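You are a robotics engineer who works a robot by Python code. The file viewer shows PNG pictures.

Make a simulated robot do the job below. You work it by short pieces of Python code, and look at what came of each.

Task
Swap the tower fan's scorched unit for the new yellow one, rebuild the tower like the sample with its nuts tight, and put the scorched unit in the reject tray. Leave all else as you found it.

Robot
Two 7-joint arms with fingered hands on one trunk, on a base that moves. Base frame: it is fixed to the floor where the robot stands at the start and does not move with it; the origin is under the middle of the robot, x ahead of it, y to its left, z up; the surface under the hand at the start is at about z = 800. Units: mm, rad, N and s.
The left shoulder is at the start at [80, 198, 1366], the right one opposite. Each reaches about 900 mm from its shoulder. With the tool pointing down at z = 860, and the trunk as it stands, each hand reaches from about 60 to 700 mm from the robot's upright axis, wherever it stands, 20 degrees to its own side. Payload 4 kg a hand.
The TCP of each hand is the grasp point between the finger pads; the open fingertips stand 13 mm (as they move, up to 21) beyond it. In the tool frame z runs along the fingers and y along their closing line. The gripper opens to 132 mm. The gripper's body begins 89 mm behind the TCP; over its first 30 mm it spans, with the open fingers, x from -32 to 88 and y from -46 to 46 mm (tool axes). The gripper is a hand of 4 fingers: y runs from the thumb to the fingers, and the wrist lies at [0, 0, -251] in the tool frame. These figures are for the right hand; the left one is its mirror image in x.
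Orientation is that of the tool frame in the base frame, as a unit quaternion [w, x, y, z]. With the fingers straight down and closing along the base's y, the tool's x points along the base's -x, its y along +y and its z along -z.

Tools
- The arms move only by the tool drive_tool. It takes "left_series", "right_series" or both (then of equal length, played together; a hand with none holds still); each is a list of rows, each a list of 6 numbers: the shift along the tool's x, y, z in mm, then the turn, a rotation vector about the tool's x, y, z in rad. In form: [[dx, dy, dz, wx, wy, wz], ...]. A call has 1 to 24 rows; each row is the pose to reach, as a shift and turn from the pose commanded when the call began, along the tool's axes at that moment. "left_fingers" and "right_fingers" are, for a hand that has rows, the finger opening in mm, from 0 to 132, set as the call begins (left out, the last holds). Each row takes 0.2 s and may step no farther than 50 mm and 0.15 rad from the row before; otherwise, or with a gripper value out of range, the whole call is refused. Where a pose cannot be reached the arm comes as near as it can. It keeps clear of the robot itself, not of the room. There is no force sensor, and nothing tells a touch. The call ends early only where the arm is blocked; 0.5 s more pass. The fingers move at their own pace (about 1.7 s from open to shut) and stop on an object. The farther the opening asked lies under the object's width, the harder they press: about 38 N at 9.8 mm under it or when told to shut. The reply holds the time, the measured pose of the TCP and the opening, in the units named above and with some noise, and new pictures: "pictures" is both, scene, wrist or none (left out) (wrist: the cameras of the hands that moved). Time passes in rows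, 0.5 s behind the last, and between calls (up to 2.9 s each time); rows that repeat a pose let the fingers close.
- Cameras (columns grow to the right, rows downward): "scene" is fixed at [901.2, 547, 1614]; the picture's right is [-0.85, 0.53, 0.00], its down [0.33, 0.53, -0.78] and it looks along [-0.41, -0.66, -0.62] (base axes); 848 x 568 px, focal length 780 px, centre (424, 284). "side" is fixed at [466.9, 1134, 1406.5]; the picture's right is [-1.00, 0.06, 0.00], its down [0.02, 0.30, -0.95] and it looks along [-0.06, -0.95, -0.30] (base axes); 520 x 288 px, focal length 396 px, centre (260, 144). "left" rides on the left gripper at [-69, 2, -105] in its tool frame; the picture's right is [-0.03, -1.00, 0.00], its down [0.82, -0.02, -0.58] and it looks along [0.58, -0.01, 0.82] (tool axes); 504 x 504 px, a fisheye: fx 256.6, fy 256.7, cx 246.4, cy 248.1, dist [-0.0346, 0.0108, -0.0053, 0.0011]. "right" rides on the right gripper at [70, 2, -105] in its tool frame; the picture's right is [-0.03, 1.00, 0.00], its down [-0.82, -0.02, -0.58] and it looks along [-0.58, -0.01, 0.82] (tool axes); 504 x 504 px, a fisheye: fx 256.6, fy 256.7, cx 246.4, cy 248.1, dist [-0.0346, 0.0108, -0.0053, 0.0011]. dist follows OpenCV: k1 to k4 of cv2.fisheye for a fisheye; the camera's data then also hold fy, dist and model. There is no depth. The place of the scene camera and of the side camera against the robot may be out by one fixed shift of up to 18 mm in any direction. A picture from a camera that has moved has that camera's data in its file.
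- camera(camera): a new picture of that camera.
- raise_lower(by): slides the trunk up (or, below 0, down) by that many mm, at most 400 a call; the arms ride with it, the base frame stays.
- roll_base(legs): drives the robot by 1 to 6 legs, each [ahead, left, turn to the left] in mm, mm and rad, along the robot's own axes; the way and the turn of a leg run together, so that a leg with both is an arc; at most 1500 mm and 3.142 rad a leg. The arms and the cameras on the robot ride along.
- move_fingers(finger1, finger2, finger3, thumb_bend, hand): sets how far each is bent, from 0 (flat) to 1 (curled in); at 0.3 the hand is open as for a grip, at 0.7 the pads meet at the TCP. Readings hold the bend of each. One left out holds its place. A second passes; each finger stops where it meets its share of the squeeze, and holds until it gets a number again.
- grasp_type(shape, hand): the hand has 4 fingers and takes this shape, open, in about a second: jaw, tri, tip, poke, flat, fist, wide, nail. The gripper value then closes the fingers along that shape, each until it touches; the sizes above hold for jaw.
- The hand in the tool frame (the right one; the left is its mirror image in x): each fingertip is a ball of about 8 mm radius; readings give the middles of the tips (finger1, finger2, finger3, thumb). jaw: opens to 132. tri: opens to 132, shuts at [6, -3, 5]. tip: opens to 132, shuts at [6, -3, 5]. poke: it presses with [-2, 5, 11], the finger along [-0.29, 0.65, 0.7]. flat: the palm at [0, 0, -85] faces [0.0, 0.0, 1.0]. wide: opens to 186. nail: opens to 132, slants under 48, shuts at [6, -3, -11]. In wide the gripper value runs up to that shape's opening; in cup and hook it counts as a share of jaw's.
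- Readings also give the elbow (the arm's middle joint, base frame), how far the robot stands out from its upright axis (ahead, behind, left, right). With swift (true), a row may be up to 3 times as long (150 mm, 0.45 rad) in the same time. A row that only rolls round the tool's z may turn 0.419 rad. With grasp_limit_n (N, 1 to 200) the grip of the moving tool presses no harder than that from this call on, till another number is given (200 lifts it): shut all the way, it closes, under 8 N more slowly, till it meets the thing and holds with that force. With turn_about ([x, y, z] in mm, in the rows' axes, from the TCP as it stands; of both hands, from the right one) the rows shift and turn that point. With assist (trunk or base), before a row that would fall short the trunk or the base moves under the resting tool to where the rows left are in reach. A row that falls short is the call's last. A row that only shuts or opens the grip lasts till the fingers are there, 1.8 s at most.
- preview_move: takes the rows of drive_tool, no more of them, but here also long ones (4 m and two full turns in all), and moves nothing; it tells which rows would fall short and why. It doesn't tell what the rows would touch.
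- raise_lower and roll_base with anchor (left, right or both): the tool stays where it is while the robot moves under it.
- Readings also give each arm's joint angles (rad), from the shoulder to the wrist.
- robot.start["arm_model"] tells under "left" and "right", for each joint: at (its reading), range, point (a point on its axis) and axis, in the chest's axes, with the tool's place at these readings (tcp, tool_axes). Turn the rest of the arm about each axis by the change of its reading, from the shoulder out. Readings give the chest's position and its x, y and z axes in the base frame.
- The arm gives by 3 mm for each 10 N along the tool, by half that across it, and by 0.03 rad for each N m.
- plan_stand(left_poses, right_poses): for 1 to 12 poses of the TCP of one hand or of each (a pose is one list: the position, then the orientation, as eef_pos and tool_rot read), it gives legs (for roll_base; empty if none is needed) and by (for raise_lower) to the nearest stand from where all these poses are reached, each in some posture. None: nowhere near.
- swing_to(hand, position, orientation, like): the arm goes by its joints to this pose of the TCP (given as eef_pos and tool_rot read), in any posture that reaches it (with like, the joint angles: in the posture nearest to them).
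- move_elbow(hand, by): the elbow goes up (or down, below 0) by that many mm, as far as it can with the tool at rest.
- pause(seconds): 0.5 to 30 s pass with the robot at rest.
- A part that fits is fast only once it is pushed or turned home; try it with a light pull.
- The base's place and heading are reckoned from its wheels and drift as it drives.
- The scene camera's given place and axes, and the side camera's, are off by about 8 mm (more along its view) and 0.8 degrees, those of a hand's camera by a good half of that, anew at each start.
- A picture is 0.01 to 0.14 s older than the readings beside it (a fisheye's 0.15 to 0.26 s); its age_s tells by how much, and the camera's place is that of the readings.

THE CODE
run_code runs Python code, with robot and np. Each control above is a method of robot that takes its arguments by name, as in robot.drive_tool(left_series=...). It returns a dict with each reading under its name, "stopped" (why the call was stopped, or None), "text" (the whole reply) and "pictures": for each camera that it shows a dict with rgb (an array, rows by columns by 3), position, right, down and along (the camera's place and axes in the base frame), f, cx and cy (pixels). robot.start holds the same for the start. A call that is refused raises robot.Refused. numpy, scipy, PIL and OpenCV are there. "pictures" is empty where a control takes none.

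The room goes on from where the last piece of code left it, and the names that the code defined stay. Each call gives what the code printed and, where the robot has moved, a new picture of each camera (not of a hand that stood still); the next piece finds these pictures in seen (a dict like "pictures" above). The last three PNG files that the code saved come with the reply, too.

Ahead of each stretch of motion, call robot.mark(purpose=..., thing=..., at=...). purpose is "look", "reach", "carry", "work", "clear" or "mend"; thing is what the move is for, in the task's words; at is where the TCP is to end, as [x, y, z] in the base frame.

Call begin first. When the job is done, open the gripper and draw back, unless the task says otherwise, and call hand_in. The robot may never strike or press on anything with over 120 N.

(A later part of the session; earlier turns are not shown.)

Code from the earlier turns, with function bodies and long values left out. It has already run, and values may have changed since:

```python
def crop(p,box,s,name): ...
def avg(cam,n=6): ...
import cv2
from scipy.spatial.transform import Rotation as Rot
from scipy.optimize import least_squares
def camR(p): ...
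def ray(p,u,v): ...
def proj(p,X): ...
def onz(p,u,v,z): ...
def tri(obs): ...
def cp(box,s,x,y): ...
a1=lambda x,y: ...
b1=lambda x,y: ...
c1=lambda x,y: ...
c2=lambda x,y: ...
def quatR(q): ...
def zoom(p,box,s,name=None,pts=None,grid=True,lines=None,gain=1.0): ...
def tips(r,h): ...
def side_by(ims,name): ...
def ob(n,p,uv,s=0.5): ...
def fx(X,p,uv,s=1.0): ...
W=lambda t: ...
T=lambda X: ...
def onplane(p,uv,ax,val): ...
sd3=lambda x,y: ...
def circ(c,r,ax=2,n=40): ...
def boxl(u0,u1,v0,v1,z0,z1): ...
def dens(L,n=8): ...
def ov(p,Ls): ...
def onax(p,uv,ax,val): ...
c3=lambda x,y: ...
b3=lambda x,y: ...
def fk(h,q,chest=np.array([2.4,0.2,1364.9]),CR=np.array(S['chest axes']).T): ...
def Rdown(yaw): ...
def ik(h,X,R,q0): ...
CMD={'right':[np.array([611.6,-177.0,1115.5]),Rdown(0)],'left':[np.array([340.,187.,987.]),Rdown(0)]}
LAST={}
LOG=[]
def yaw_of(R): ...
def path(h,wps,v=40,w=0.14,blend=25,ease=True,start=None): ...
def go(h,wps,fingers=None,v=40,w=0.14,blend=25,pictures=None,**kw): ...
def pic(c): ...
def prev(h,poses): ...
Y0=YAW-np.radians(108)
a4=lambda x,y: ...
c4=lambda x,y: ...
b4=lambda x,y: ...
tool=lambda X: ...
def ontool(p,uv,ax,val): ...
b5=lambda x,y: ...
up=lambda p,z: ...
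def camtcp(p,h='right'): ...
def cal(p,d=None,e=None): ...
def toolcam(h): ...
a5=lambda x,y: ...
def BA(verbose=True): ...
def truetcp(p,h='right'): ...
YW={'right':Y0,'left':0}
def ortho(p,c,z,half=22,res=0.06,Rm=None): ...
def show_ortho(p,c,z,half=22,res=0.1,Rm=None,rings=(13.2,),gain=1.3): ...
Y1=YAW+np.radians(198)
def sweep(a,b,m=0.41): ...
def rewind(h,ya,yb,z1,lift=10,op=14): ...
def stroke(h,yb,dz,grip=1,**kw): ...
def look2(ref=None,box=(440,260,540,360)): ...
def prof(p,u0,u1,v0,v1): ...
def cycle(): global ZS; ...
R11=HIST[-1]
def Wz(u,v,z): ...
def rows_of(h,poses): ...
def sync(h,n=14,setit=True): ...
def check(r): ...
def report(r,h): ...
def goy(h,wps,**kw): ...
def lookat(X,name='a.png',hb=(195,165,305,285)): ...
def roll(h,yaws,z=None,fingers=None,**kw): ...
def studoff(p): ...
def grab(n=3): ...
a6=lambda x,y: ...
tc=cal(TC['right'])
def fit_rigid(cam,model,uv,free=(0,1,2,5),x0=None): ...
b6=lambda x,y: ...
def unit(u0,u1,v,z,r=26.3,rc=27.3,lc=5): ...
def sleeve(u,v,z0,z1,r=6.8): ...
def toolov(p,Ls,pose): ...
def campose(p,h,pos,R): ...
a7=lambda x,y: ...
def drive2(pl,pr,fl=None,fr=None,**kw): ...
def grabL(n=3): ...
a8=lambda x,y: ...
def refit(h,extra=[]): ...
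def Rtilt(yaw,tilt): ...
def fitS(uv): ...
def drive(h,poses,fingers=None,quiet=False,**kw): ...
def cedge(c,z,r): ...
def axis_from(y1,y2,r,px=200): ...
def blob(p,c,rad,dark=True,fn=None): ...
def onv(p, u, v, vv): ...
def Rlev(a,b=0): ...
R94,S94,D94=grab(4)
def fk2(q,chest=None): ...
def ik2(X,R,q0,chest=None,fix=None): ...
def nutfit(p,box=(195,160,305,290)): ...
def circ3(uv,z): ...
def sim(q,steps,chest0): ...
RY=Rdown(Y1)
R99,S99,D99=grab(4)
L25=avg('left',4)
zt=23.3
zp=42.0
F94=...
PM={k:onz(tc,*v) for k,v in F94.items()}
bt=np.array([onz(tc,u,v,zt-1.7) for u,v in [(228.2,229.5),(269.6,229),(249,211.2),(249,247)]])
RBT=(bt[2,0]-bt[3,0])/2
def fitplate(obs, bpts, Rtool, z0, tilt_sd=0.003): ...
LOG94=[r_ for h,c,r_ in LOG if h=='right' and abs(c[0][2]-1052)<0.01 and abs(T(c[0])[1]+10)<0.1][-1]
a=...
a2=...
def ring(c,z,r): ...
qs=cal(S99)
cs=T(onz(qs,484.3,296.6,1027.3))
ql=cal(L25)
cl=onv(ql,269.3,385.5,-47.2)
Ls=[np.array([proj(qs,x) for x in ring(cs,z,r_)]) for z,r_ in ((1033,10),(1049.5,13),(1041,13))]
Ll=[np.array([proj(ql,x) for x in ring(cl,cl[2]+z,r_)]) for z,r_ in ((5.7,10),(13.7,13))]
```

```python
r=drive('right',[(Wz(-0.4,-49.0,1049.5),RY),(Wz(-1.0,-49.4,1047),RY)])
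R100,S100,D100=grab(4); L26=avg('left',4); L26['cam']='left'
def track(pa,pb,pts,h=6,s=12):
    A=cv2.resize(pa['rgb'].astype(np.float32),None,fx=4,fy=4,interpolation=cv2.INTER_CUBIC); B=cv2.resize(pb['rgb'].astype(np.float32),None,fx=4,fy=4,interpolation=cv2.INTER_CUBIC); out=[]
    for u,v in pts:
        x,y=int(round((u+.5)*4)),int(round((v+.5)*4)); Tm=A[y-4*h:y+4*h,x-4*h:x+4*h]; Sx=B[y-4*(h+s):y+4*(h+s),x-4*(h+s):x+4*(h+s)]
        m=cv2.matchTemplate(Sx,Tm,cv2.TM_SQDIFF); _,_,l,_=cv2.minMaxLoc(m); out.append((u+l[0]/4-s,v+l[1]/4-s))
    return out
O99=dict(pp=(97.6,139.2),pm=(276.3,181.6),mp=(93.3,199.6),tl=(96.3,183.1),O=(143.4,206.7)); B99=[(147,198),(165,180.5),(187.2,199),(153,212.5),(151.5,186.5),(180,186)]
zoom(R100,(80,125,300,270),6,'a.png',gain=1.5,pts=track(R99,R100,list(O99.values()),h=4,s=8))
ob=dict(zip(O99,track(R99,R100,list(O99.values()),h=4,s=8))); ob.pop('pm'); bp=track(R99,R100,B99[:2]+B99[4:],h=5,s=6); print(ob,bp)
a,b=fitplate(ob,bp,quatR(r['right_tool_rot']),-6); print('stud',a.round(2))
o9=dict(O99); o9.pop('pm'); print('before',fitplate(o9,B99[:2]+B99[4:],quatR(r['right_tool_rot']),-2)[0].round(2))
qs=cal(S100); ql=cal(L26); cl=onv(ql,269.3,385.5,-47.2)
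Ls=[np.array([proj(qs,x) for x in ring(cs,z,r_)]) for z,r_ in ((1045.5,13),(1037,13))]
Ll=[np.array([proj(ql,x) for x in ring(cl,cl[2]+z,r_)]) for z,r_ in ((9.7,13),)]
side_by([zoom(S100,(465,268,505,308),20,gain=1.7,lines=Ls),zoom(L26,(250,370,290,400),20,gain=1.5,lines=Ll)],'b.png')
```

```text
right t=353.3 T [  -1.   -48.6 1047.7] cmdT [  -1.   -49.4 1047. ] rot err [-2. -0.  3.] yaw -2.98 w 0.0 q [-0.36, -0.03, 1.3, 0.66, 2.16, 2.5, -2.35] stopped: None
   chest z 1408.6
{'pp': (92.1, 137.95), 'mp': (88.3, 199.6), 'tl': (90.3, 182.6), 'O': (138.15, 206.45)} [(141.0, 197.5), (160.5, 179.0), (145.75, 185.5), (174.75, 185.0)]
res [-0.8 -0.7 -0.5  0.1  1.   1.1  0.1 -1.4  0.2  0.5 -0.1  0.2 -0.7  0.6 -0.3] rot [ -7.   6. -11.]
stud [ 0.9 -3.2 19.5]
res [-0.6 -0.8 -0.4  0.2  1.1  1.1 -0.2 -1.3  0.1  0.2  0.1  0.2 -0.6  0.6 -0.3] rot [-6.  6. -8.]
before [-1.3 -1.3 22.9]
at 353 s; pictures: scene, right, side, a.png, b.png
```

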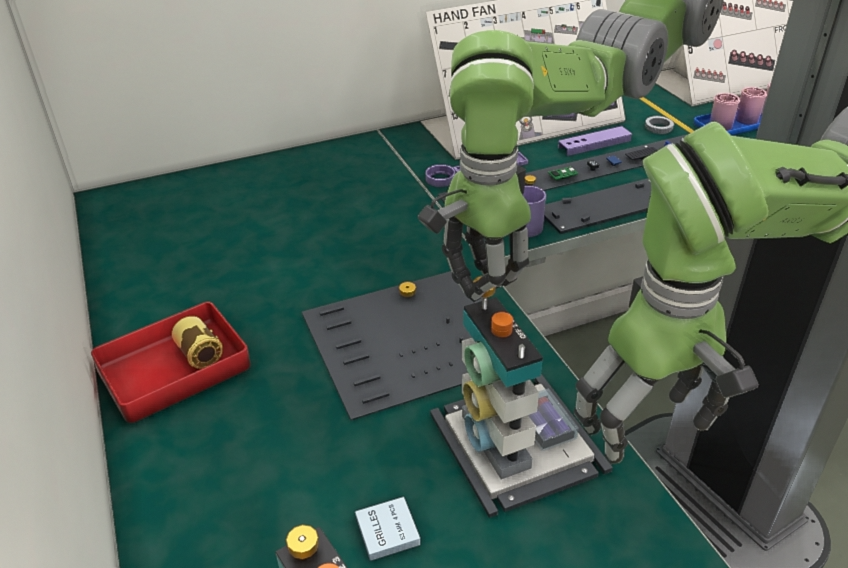

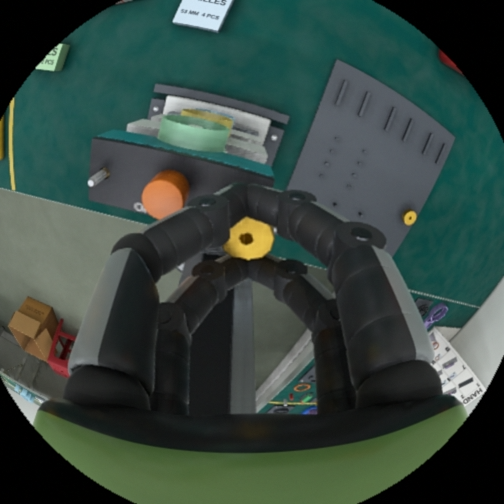

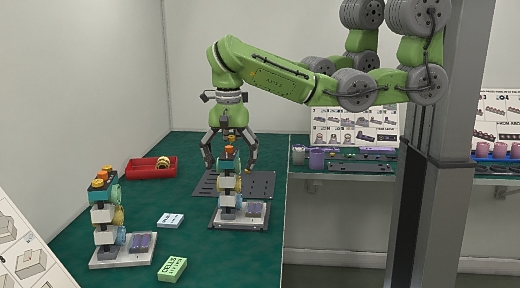

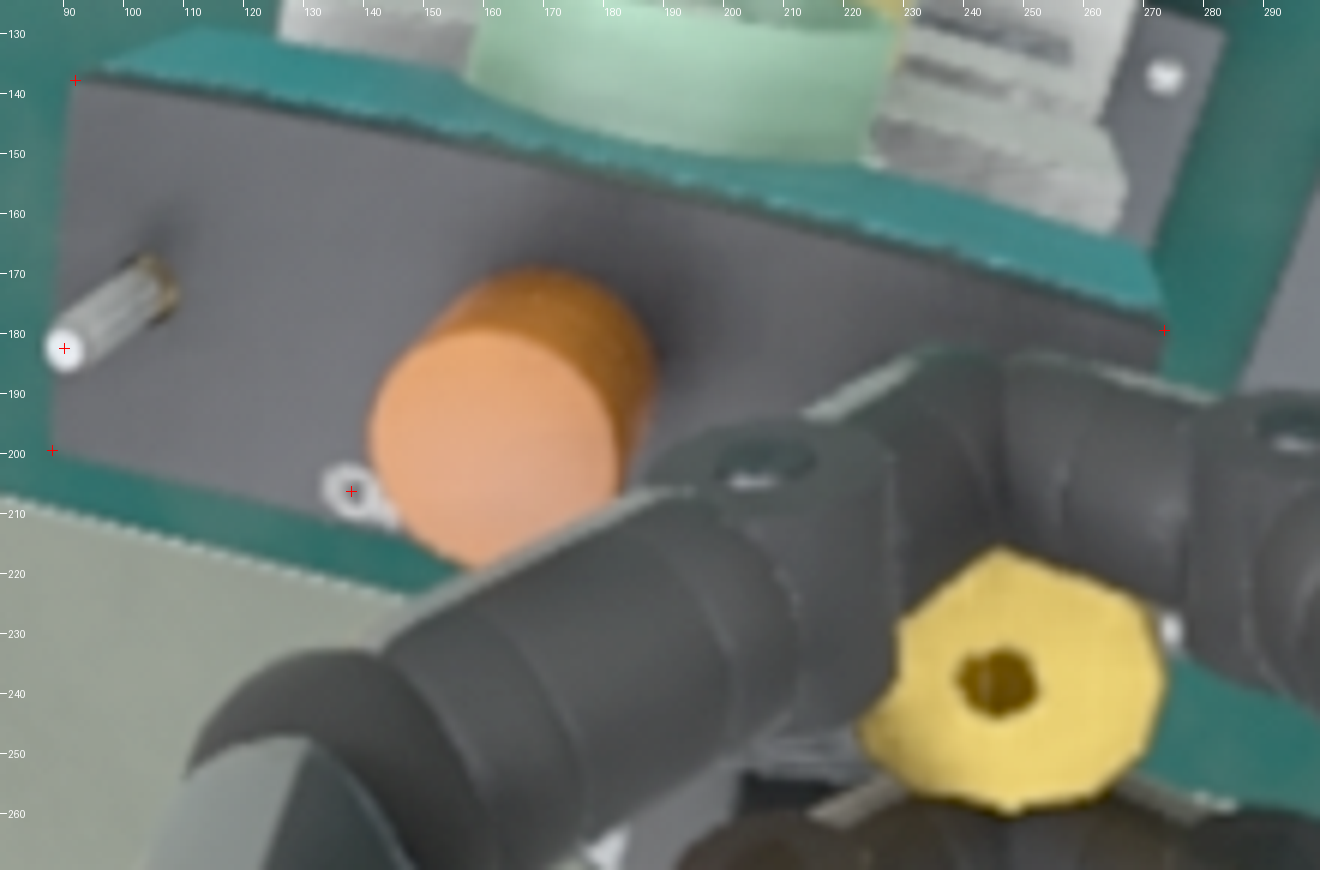

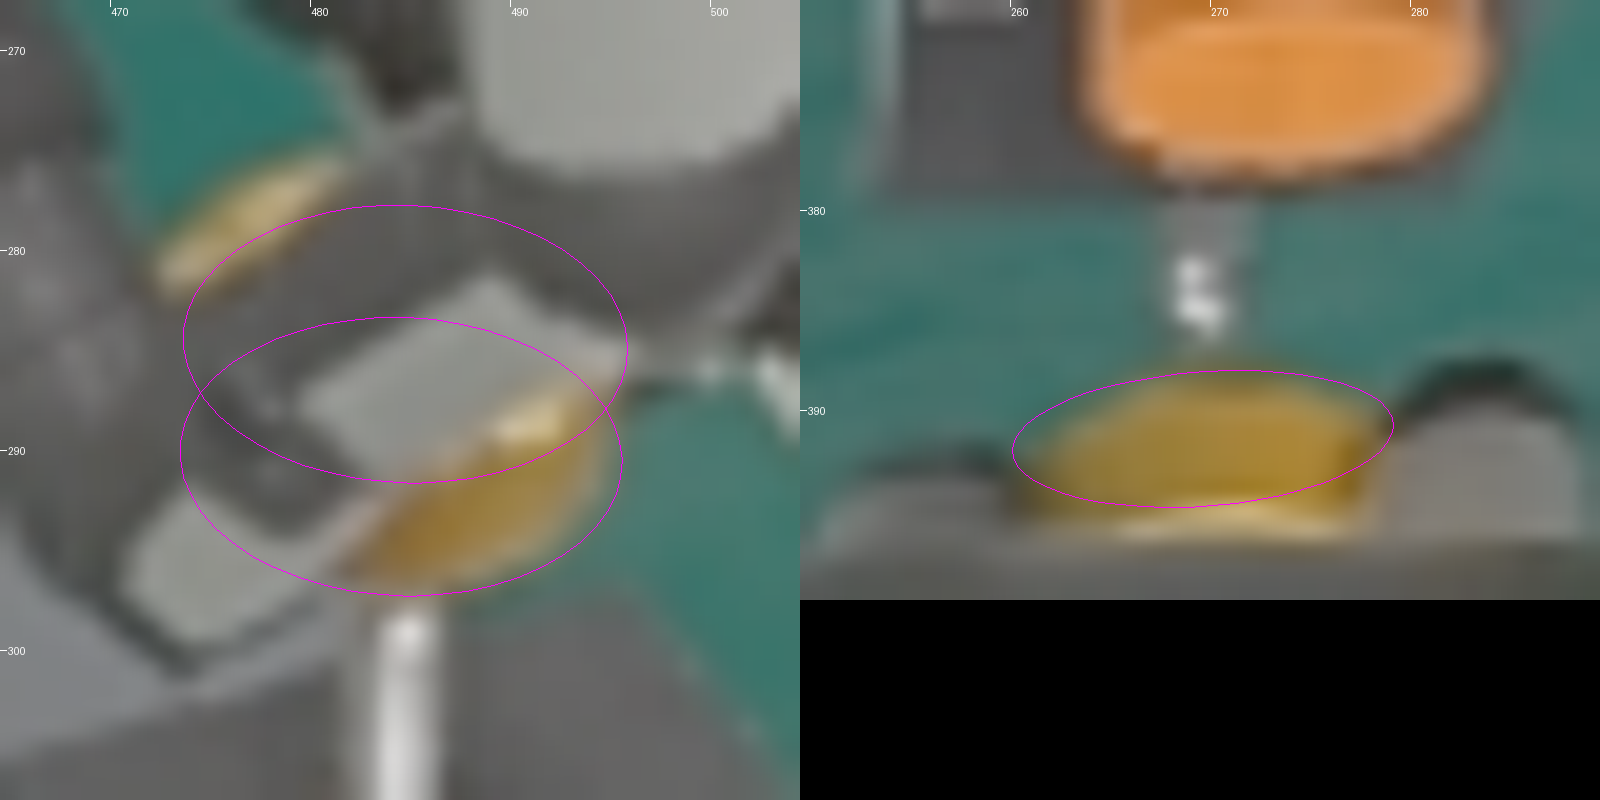

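```python
print(CMD['right'], YW, Y0,Y1)
R,S,Sd=grab()
from PIL import Image
Image.fromarray(R['rgb']).resize((1008,1008),Image.LANCZOS).save('r.png')
```

```text
[array([ 467.5,  -32. , 1047. ]), array([[ 1. ,  0.2,  0. ],
       [ 0.2, -1. ,  0. ],
       [ 0. ,  0. , -1. ]])] {'right': np.float64(3.2986722862692828), 'left': np.float64(1.413716694115407)} -2.0420352248333655 3.2986722862692828
at 353 s; pictures: r.png
```

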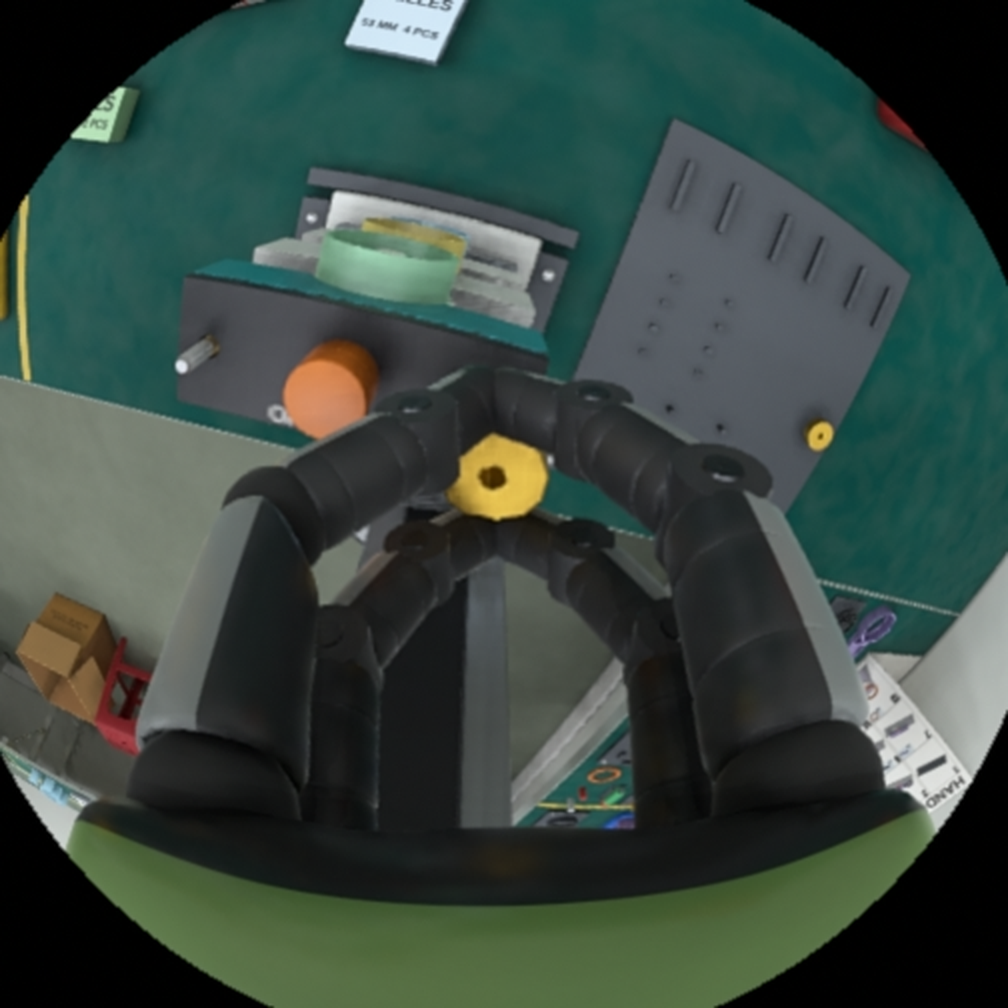

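```python
R101=avg('right',3); R101['cam']='right'
robot.mark(purpose='carry',thing='nut',at=Wz(-1.3,-48.1,1030.5).tolist())
r=drive('right',[(Wz(-1.3,-48.1,1046.5),RY),(Wz(-1.3,-48.1,1044),RY),(Wz(-1.3,-48.1,1041),RY)])
R102=avg('right',3); R102['cam']='right'
S102=avg('scene',3); L102=avg('left',3)
print(r['text'][:900])
def cr(p,box,k=6): return np.array(Image.fromarray(p['rgb'].astype(np.uint8)).crop(box).resize(((box[2]-box[0])*k,(box[3]-box[1])*k),Image.BICUBIC))
Image.fromarray(np.hstack([cr(R101,(195,180,305,290),5),cr(R102,(195,180,305,290),5)])).save('a.png')
Image.fromarray(np.hstack([cr(S102,(440,250,550,360),5),cr(L102,(215,320,325,430),5)])).save('b.png')
```

```text
right t=355.1 T [  -0.9  -47.8 1042.2] cmdT [  -1.3  -48.1 1041. ] rot err [-2. -2.  3.] yaw -2.98 w 0.0 q [-0.36, -0.03, 1.28, 0.67, 2.17, 2.48, -2.34] stopped: None
   chest z 1409.1
clock: 355.1
left_eef_pos: [470.3, 235.1, 1060.6]
left_tool_rot: [-0.001, -0.649, 0.76, -0.001]
left_grip_width: 77.9
left_shape: jaw
left_bend: [0.46, 0.46, 0.46, 0.47]
left_fingertips: [[-17.7, 47.4, 5.2], [17.2, 48.1, 4.8], [18.5, -48.3, 5.3], [-18.2, -48.5, 5.7]]
left_joint angles: [0.087, -0.162, 1.445, 0.682, 2.101, 2.574, -1.286]
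left_elbow: [173.3, 211.5, 1230.5]
right_eef_pos: [467.9, -30.5, 1042.2]
right_tool_rot: [0.001, 0.997, 0.08, 0.001]
right_grip_width: 0.0
right_shape: jaw
right_bend: [0.72, 0.72, 0.71, 0.7]
right_fingertips: [[18.0, 3.4, 4.1], [-18.3, 2.8, 5.0], [-17.6, -4.1, 4.1], [19.5, -4.6, 5.1]]
right_joint angles: [-0.365, -0.031, 1.283, 0.67, 2.171, 2.48, -2.335]
right_elbow: [185.3, -137.6, 1224.0]
right joints allow a turn about the tool's z of: [5.585, -0.873]
trunk travel left (down, up): [-815.0, 25.0]
robot x, y, heading: [-49.5, -3.9, 0.001]
stands out: [6
at 355 s; pictures: scene, right, side, a.png, b.png
```

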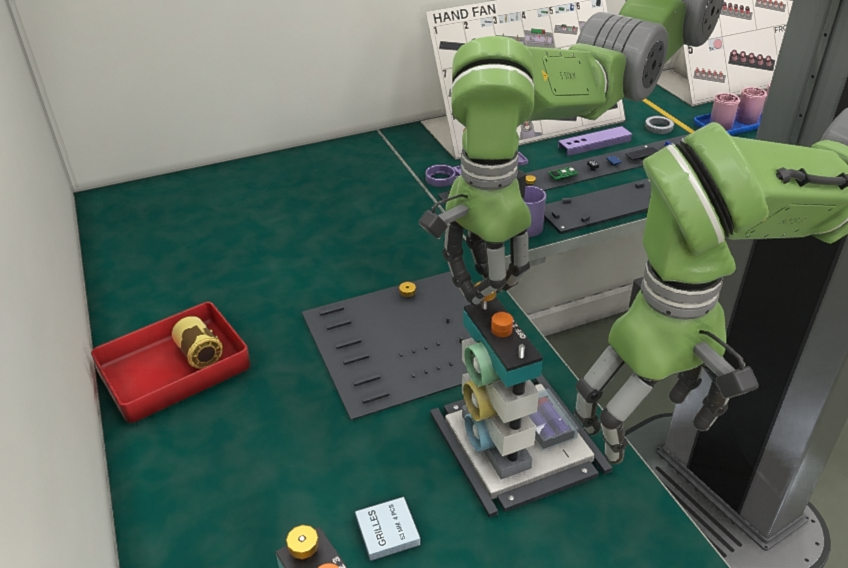

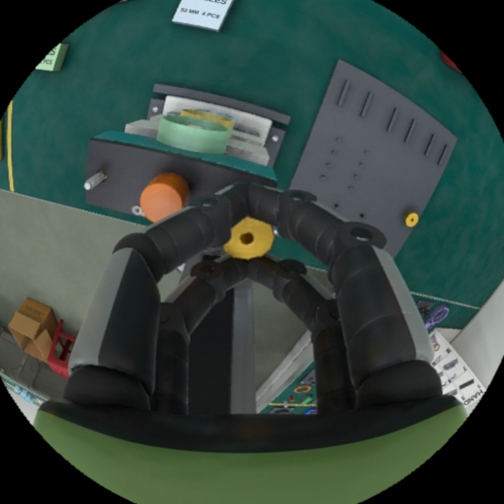

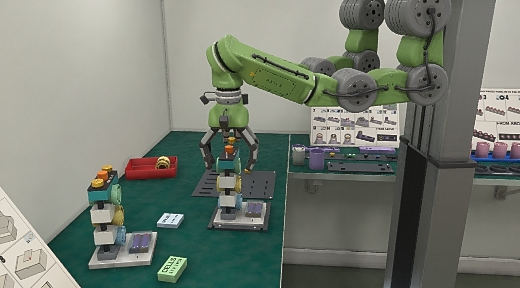

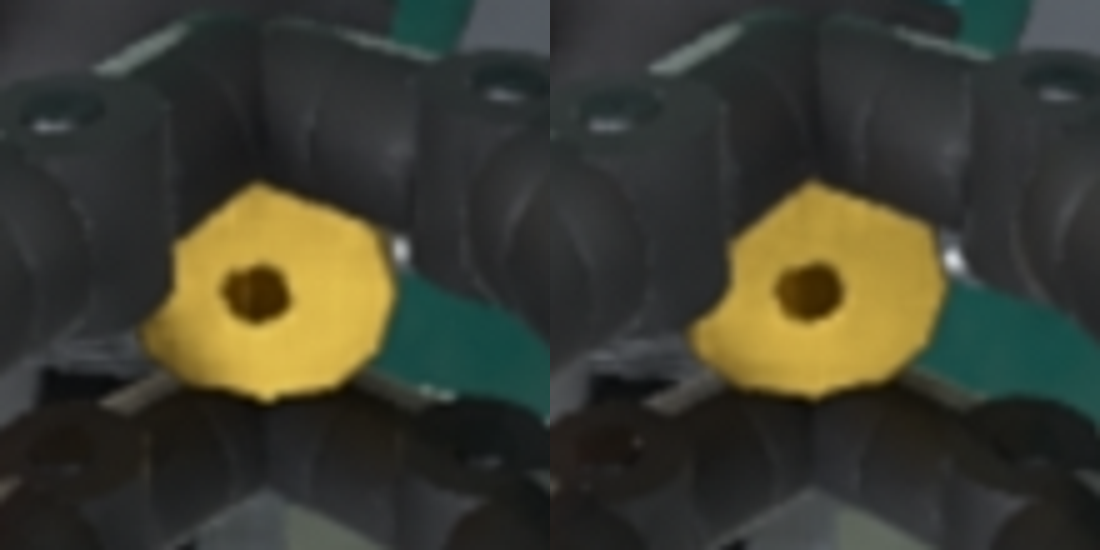

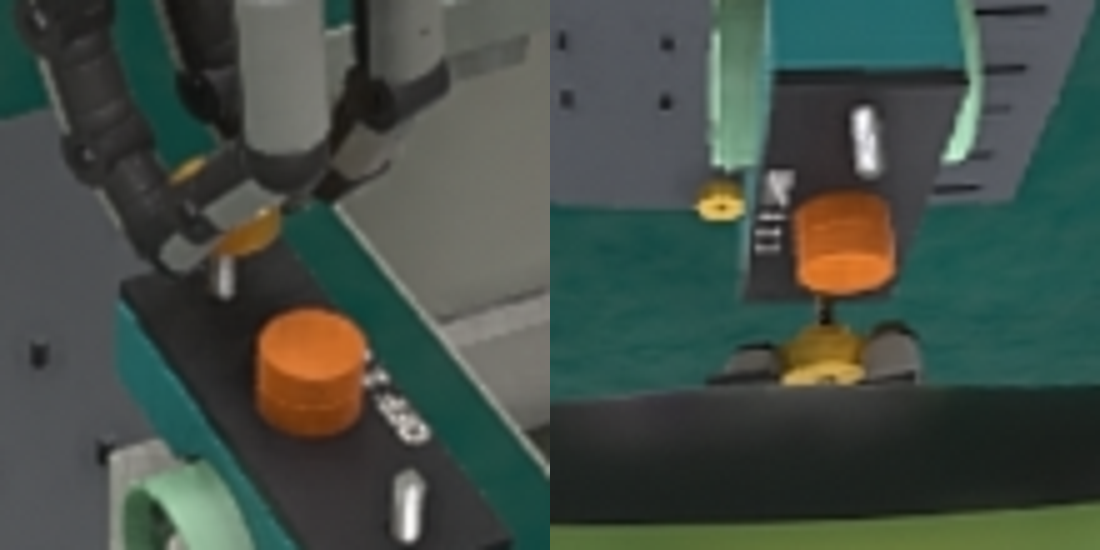

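```python
r=drive('right',[(Wz(-1.3,-48.1,1038.5),RY),(Wz(-1.3,-48.1,1036),RY)])
R103=avg('right',3); R103['cam']='right'
S103=avg('scene',3); L103=avg('left',3)
print(r['right_fingertips'])
Image.fromarray(np.hstack([cr(R102,(195,180,305,290),5),cr(R103,(195,180,305,290),5)])).save('a.png')
Image.fromarray(np.hstack([cr(S103,(440,250,550,360),5),cr(L103,(215,320,325,430),5)])).save('b.png')
```

```text
right t=356.0 T [  -1.1  -46.4 1036.1] cmdT [  -1.3  -48.1 1036. ] rot err [-2. -0.  3.] yaw -2.98 w 0.0 q [-0.37, -0.03, 1.26, 0.68, 2.18, 2.47, -2.32] stopped: None
   chest z 1409.1
[[17.4, 4.1, 4.9], [-18.3, 2.8, 5.0], [-17.6, -4.1, 4.1], [19.5, -4.6, 5.1]]
at 356 s; pictures: scene, right, side, a.png, b.png
```

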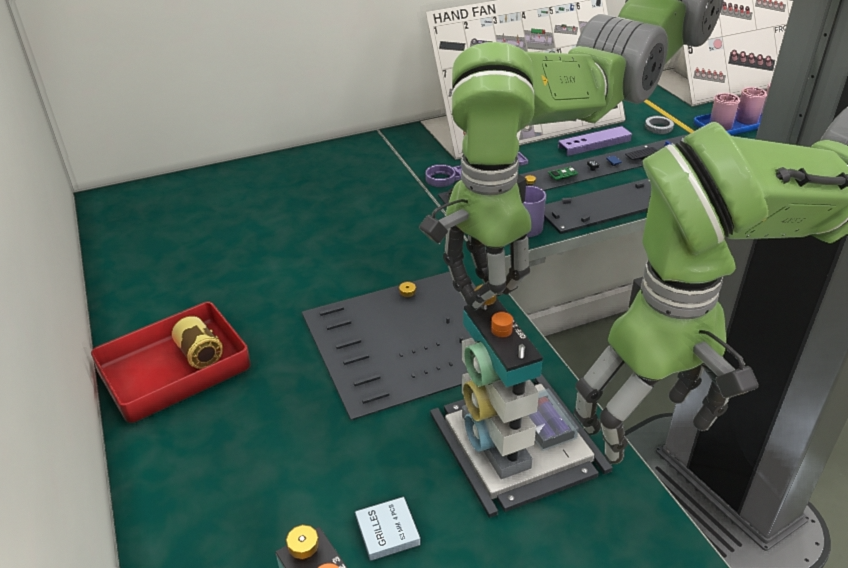

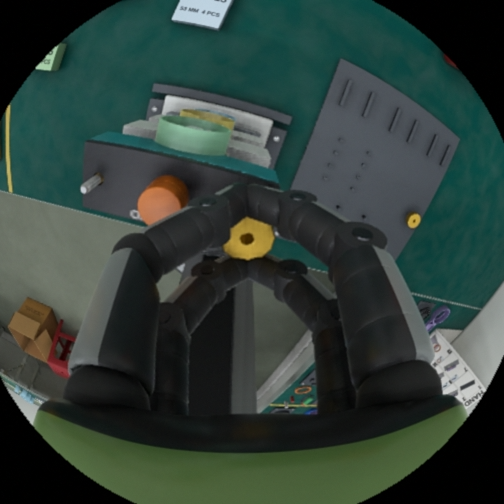

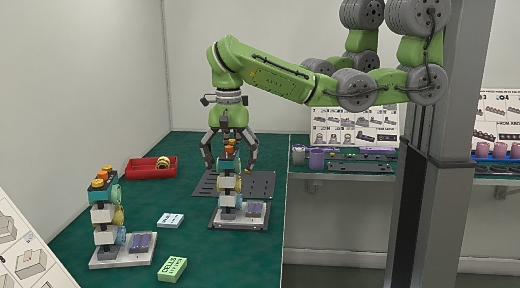

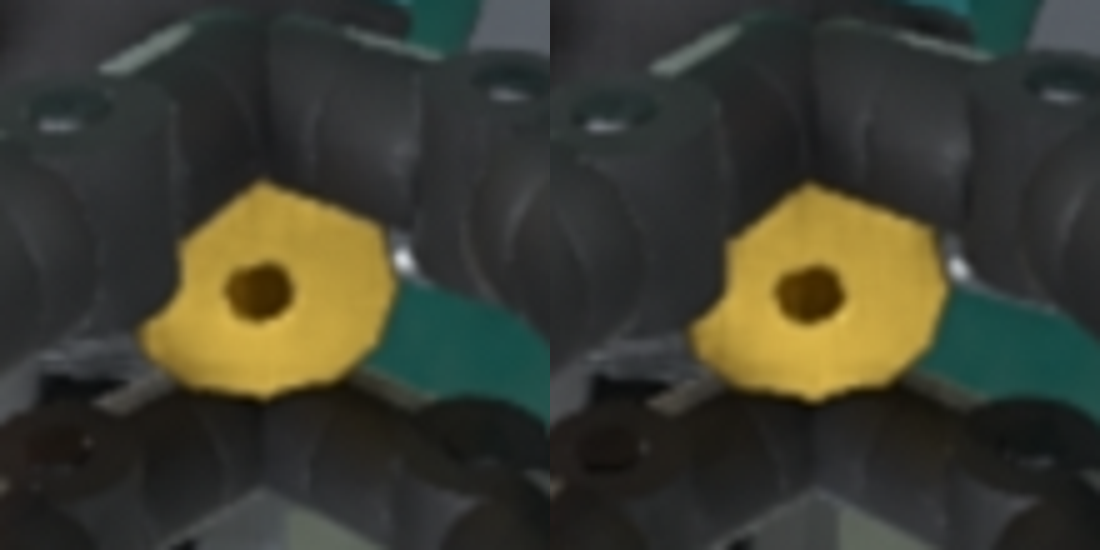

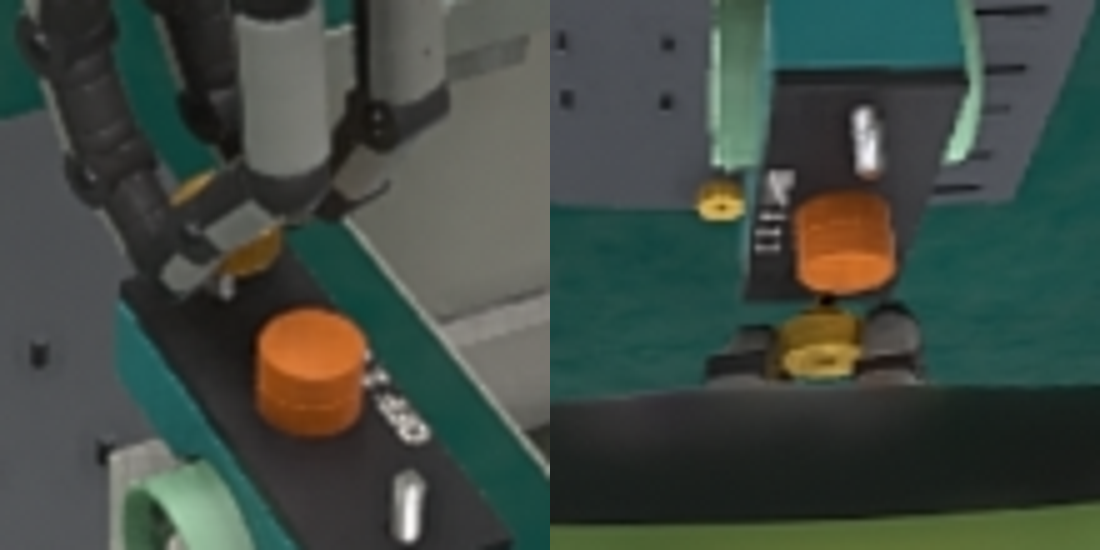

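```python
r=drive('right',[(Wz(-1.2,-48.3,1033),RY),(Wz(-1.1,-48.4,1031),RY),(Wz(-1.1,-48.4,1029.5),RY)])
R104=avg('right',3); R104['cam']='right'
S104=avg('scene',3); L104=avg('left',3)
print(r['right_fingertips'])
try: print(studoff(R104))
except Exception as e: print(e)
Image.fromarray(np.hstack([cr(R103,(195,180,305,290),5),cr(R104,(195,180,305,290),5)])).save('a.png')
Image.fromarray(np.hstack([cr(S104,(440,250,550,360),5),cr(L104,(215,320,325,430),5)])).save('b.png')
```

```text
right t=357.1 T [   0.   -48.5 1030.7] cmdT [  -1.1  -48.4 1029.5] rot err [-2. -0.  3.] yaw -2.98 w 0.0 q [-0.36, -0.03, 1.24, 0.69, 2.2, 2.44, -2.31] stopped: None
   chest z 1409.1
[[17.1, 1.3, 3.6], [-18.0, 2.8, 4.1], [-18.1, -5.2, 5.4], [19.5, -4.6, 5.1]]
([0.06, -0.95], [244.8, 237.7])
at 357 s; pictures: scene, right, side, a.png, b.png
```

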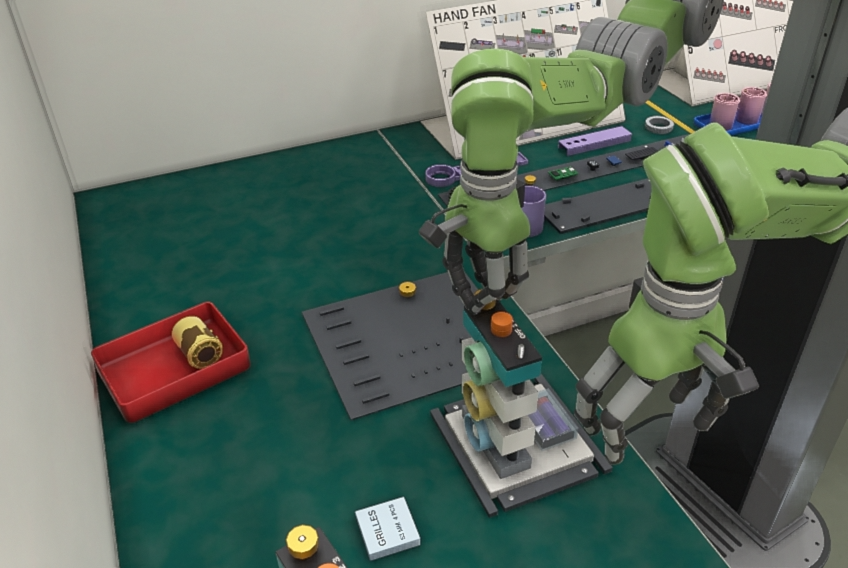

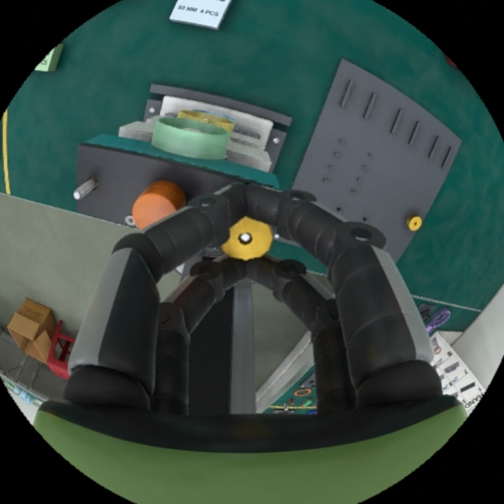

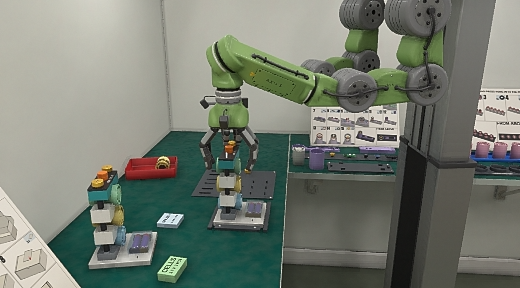

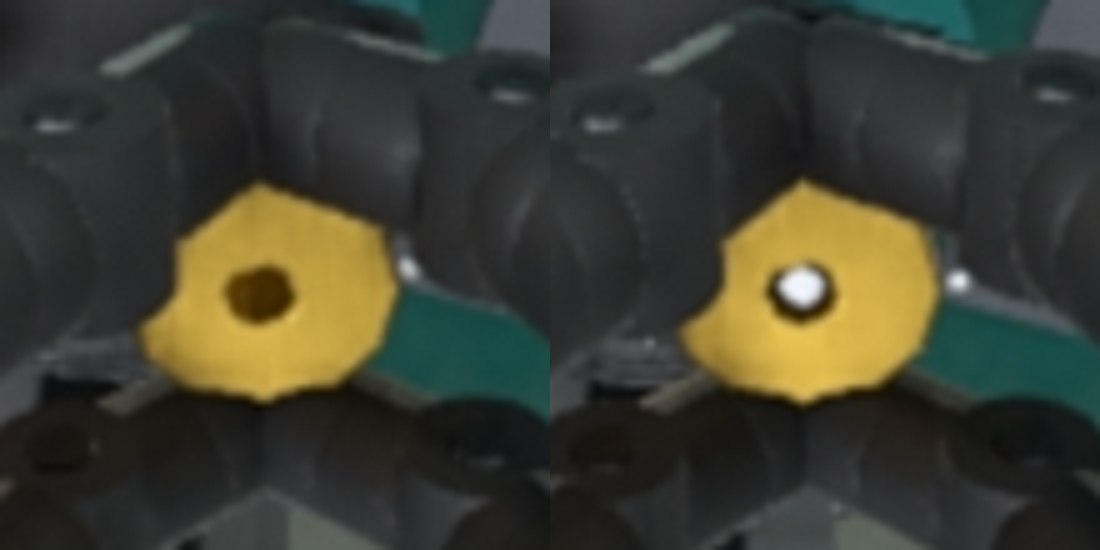

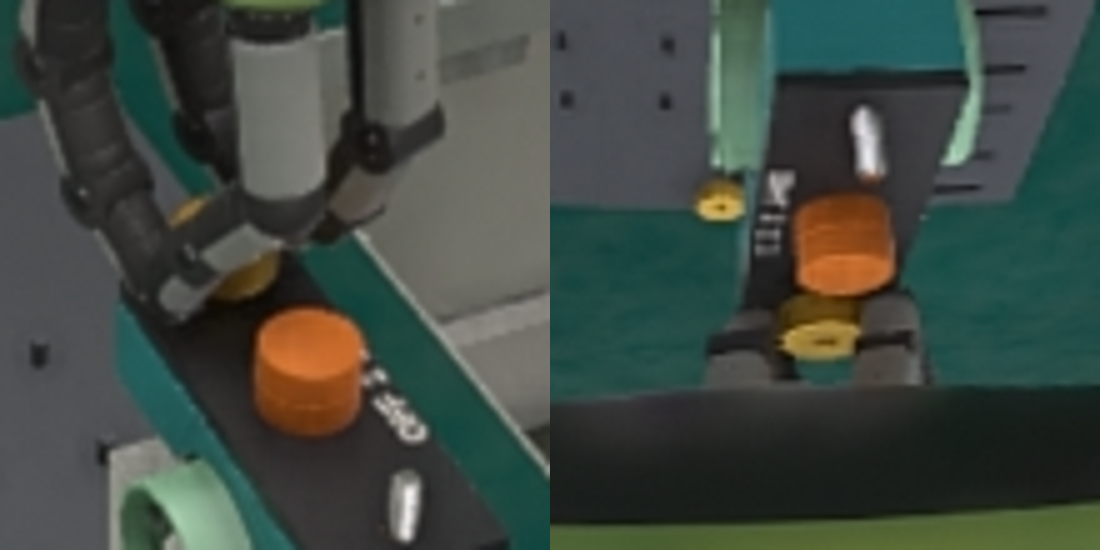

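```python
print(onz(tc,249.3,235.3,2), onz(tc,244.8,237.7,1.5), onz(tc,244.9,236.8,3.4))
o,hh=nutfit(R104); print(circ3(o,1.5), circ3(hh,1.5))
```

```text
[0.7 0.4 2. ] [-0.3 -1.8  1.5] [-0.9 -1.7  3.4]
[-1.51, -0.05, 11.11] [-0.6, -1.77, 3.66]
at 357 s; pictures: none, as the robot has not moved
```

```python
def stroke2(h,yb,uv,dz,grip=None,**kw):
    p0,R0=CMD[h]; ya=YW[h]; s=np.sign(yb-ya)
    ys=np.concatenate([[ya+s*0.13],sweep(ya+s*0.13,yb)]); rows=[]
    for y in ys:
        p=Wz(uv[0],uv[1],p0[2]+dz*(y-ya)/(yb-ya)); d=R0.T@(p-p0)
        rows.append([float(d[0]),float(d[1]),float(d[2]),0,0,float(-(y-ya))])
    t=robot.preview_move(**{h+'_series':rows})['text']
    if not t.startswith('every row is in reach'): print(t); raise RuntimeError('preview')
    a={h+'_series':rows}
    if grip is not None: a[h+'_fingers']=grip
    r=robot.drive_tool(**a,**kw); LAST['r']=r; CMD[h]=[p,Rdown(yb)]; YW[h]=yb; LOG.append((h,CMD[h],r)); report(r,h)
    if r['stopped'] or not check(r): print(r['text']); raise RuntimeError('stopped')
    return r
robot.mark(purpose='work',thing='nut',at=Wz(-1.5,-47.1,1028.7).tolist())
r=stroke2('right',Y0,(-1.5,-47.1),-0.8)
R105=avg('right',3); R105['cam']='right'
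S105=avg('scene',3); L105=avg('left',3)
print(r['right_fingertips'])
try: print(studoff(R105))
except Exception as e: print(e)
Image.fromarray(np.hstack([cr(R104,(195,180,305,290),5),cr(R105,(195,180,305,290),5)])).save('a.png')
Image.fromarray(np.hstack([cr(S105,(440,250,550,360),5),cr(L105,(215,320,325,430),5)])).save('b.png')
```

```text
right t=360.6 T [  -0.5  -45.8 1028.2] cmdT [  -1.5  -47.1 1028.7] rot err [-7.  0. -4.] yaw -2.05 w 0.0 q [-0.37, 0.14, 0.77, 1.13, 1.93, 2.76, 2.78] stopped: None
   chest z 1419.2
[[17.1, 1.3, 3.6], [-18.6, 6.0, 6.4], [-18.5, -1.0, 4.0], [19.2, -4.9, 4.7]]
([0.2, 0.27], [249.3, 237.5])
at 361 s; pictures: scene, right, side, a.png, b.png
```

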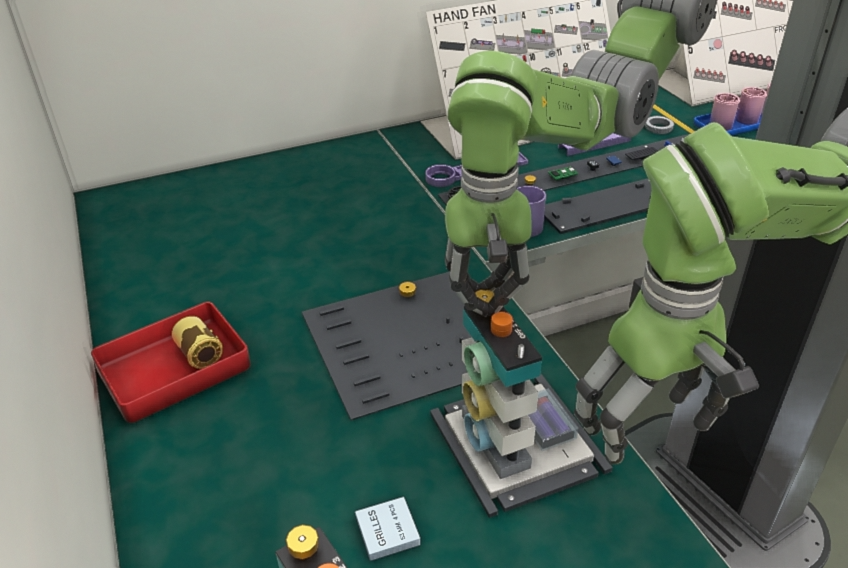

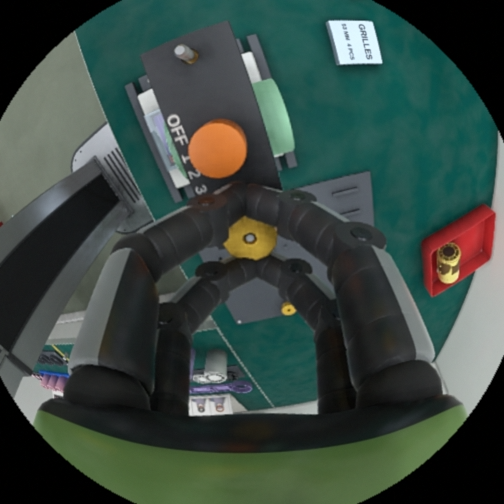

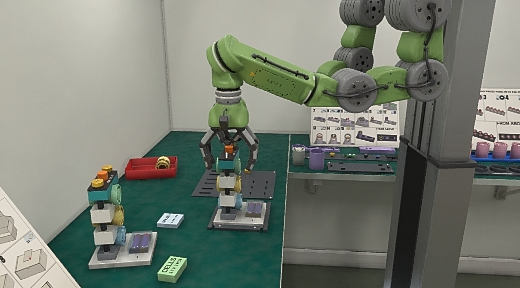

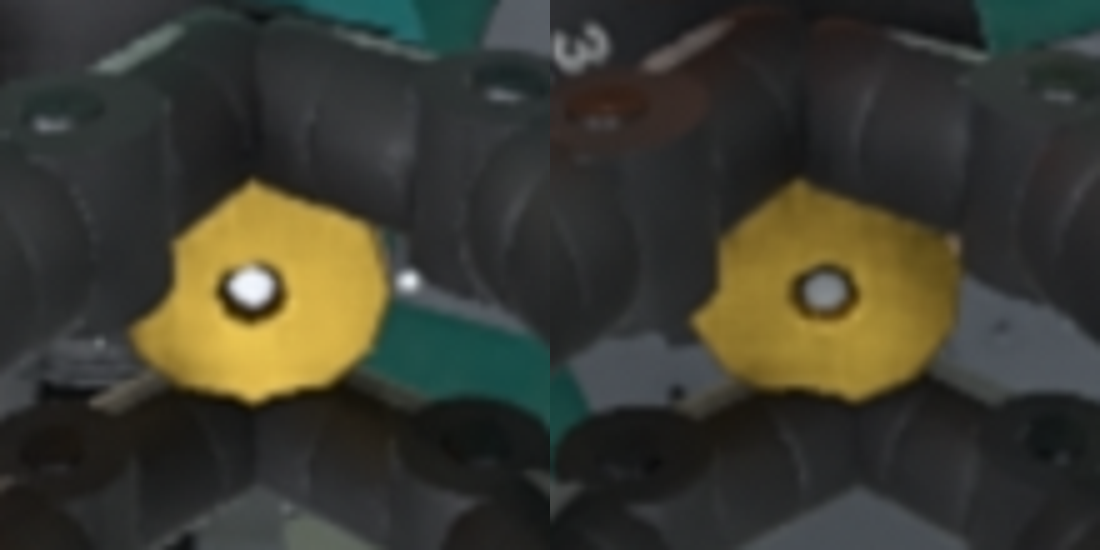

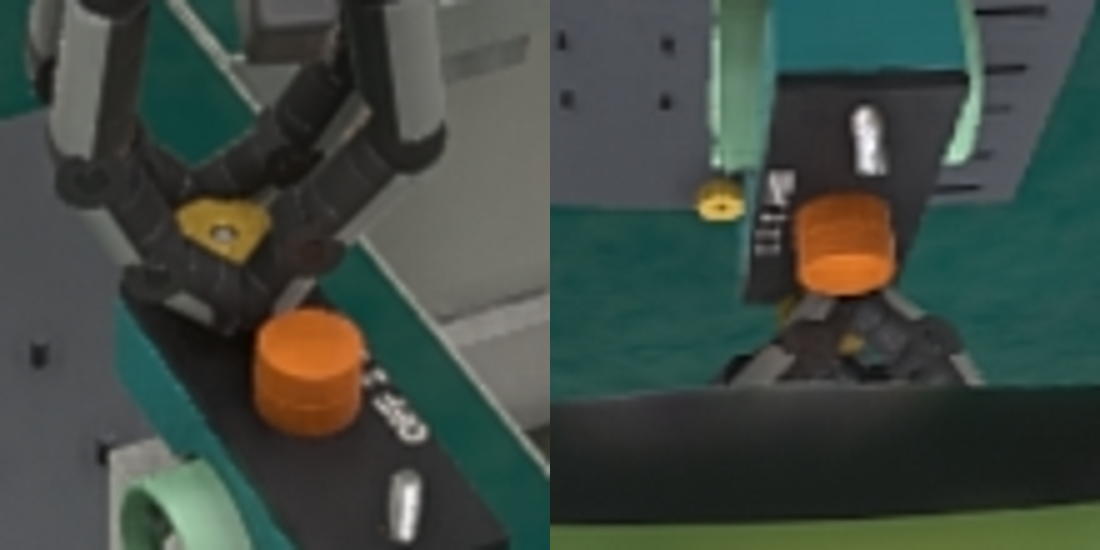

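```python
def shot(prev):
    R=avg('right',3); R['cam']='right'; S=avg('scene',3); L=avg('left',3)
    try: print(studoff(R))
    except Exception as e: print(e)
    print(LAST['r']['right_fingertips'])
    Image.fromarray(np.hstack([cr(prev,(195,180,305,290),5),cr(R,(195,180,305,290),5)])).save('a.png')
    Image.fromarray(np.hstack([cr(S,(440,250,550,360),5),cr(L,(215,320,325,430),5)])).save('b.png')
    return R,S,L
robot.mark(purpose='work',thing='nut',at=Wz(-1.5,-47.1,1028.5).tolist())
r=rewind('right',Y0,Y1,1029.3,lift=8,op=14)
R106=avg('right',2); R106['cam']='right'; print(studoff(R106))
r=stroke('right',Y0,-0.85,grip=0,grasp_limit_n=14)
R107,S107,L107=shot(R106)
```

```text
right t=365.3 T [  -2.1  -47.2 1029.4] cmdT [  -1.5  -47.1 1029.3] rot err [ 2. -2.  1.] yaw -2.98 w 14.7 q [-0.36, -0.08, 1.46, 0.39, 2.37, 2.2, -2.14] stopped: None
   chest z 1423.7
([0.01, -0.43], [246.8, 234.5])
right t=369.3 T [  -0.8  -45.9 1029. ] cmdT [  -1.5  -47.1 1028.5] rot err [-0.  4. -6.] yaw -2.05 w 0.0 q [-0.37, 0.18, 0.64, 1.22, 1.93, 2.77, 2.78] stopped: None
   chest z 1429.7
([0.17, 0.66], [248.4, 236.8])
[[17.3, 1.9, 3.8], [-18.3, 3.5, 4.2], [-18.0, -3.1, 3.8], [18.9, -3.8, 5.4]]
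at 369 s; pictures: scene, side, a.png, b.png
```

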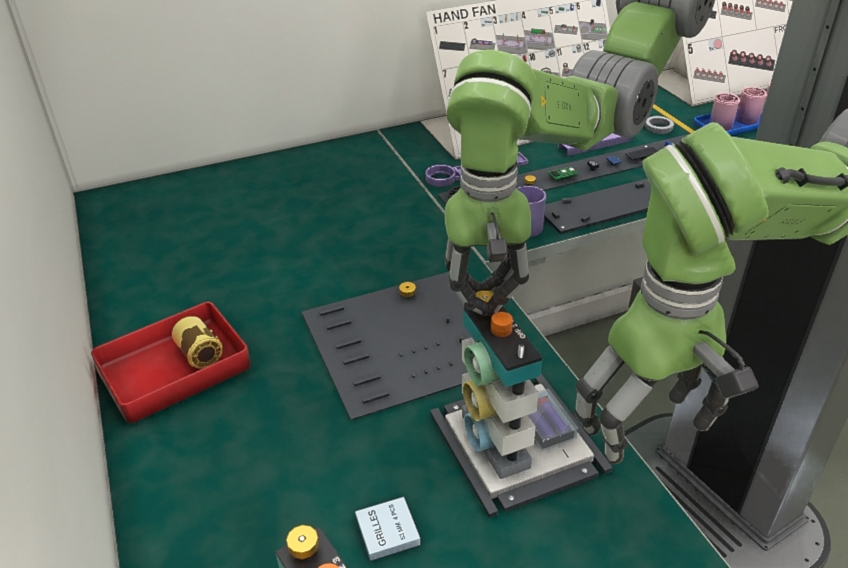

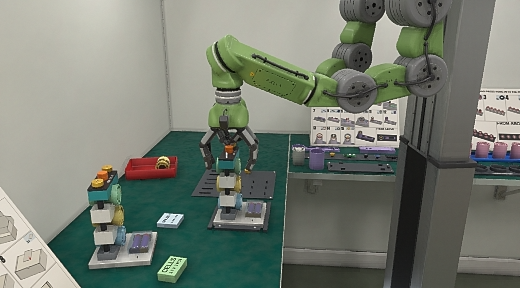

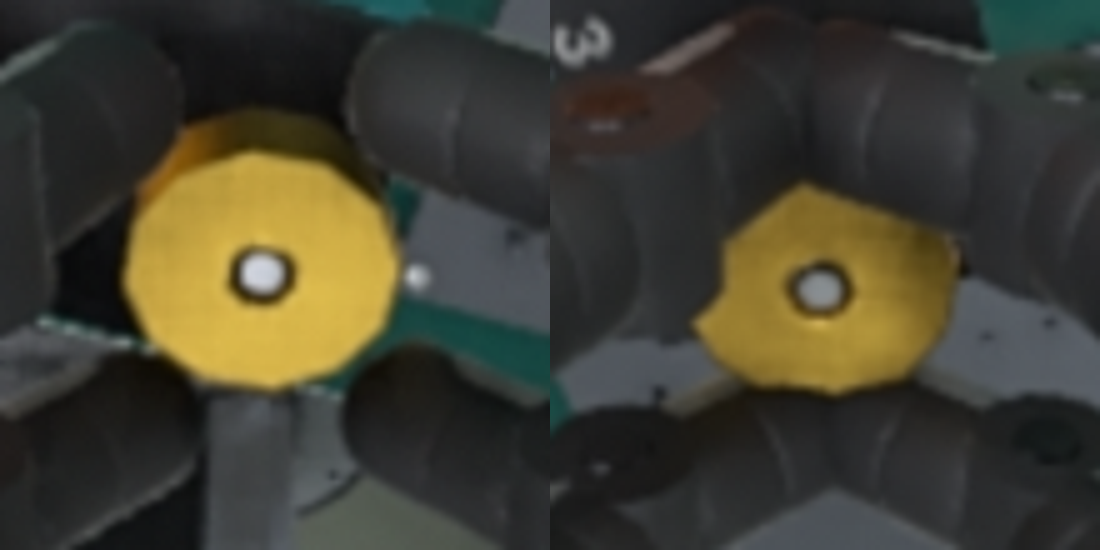

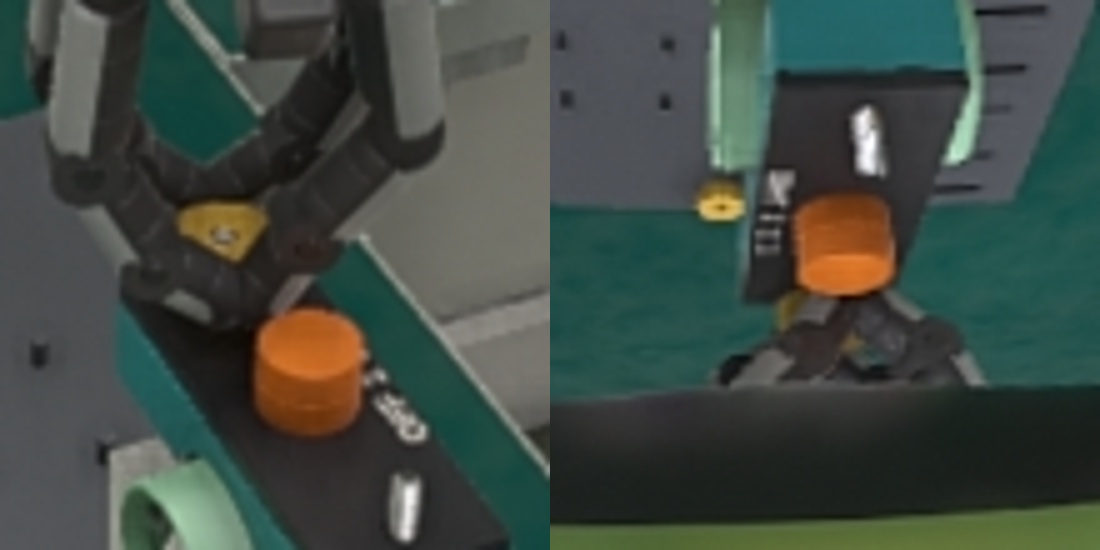

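```python
robot.mark(purpose='work',thing='nut',at=Wz(-1.5,-47.1,1027.8).tolist())
r=rewind('right',Y0,Y1,1028.6,lift=8,op=14)
R108=avg('right',2); R108['cam']='right'; print(studoff(R108))
r=stroke('right',Y0,-0.85,grip=0,grasp_limit_n=14)
R109,S109,L109=shot(R108)
```

```text
right t=374.0 T [  -1.5  -48.  1029.4] cmdT [  -1.5  -47.1 1028.6] rot err [4. 0. 3.] yaw -2.98 w 13.3 q [-0.36, -0.08, 1.47, 0.35, 2.4, 2.15, -2.12] stopped: None
   chest z 1429.8
([0.21, 0.15], [247.0, 236.0])
right t=378.1 T [  -1.5  -47.7 1028.1] cmdT [  -1.5  -47.1 1027.8] rot err [-2.  3. -1.] yaw -2.04 w 0.0 q [-0.37, 0.19, 0.6, 1.24, 1.92, 2.78, 2.76] stopped: None
   chest z 1433.3
([0.29, 1.14], [250.0, 237.6])
[[17.9, 3.2, 2.6], [-17.6, 4.5, 4.3], [-18.0, -1.7, 3.3], [19.2, -3.1, 2.1]]
at 378 s; pictures: scene, side, a.png, b.png
```

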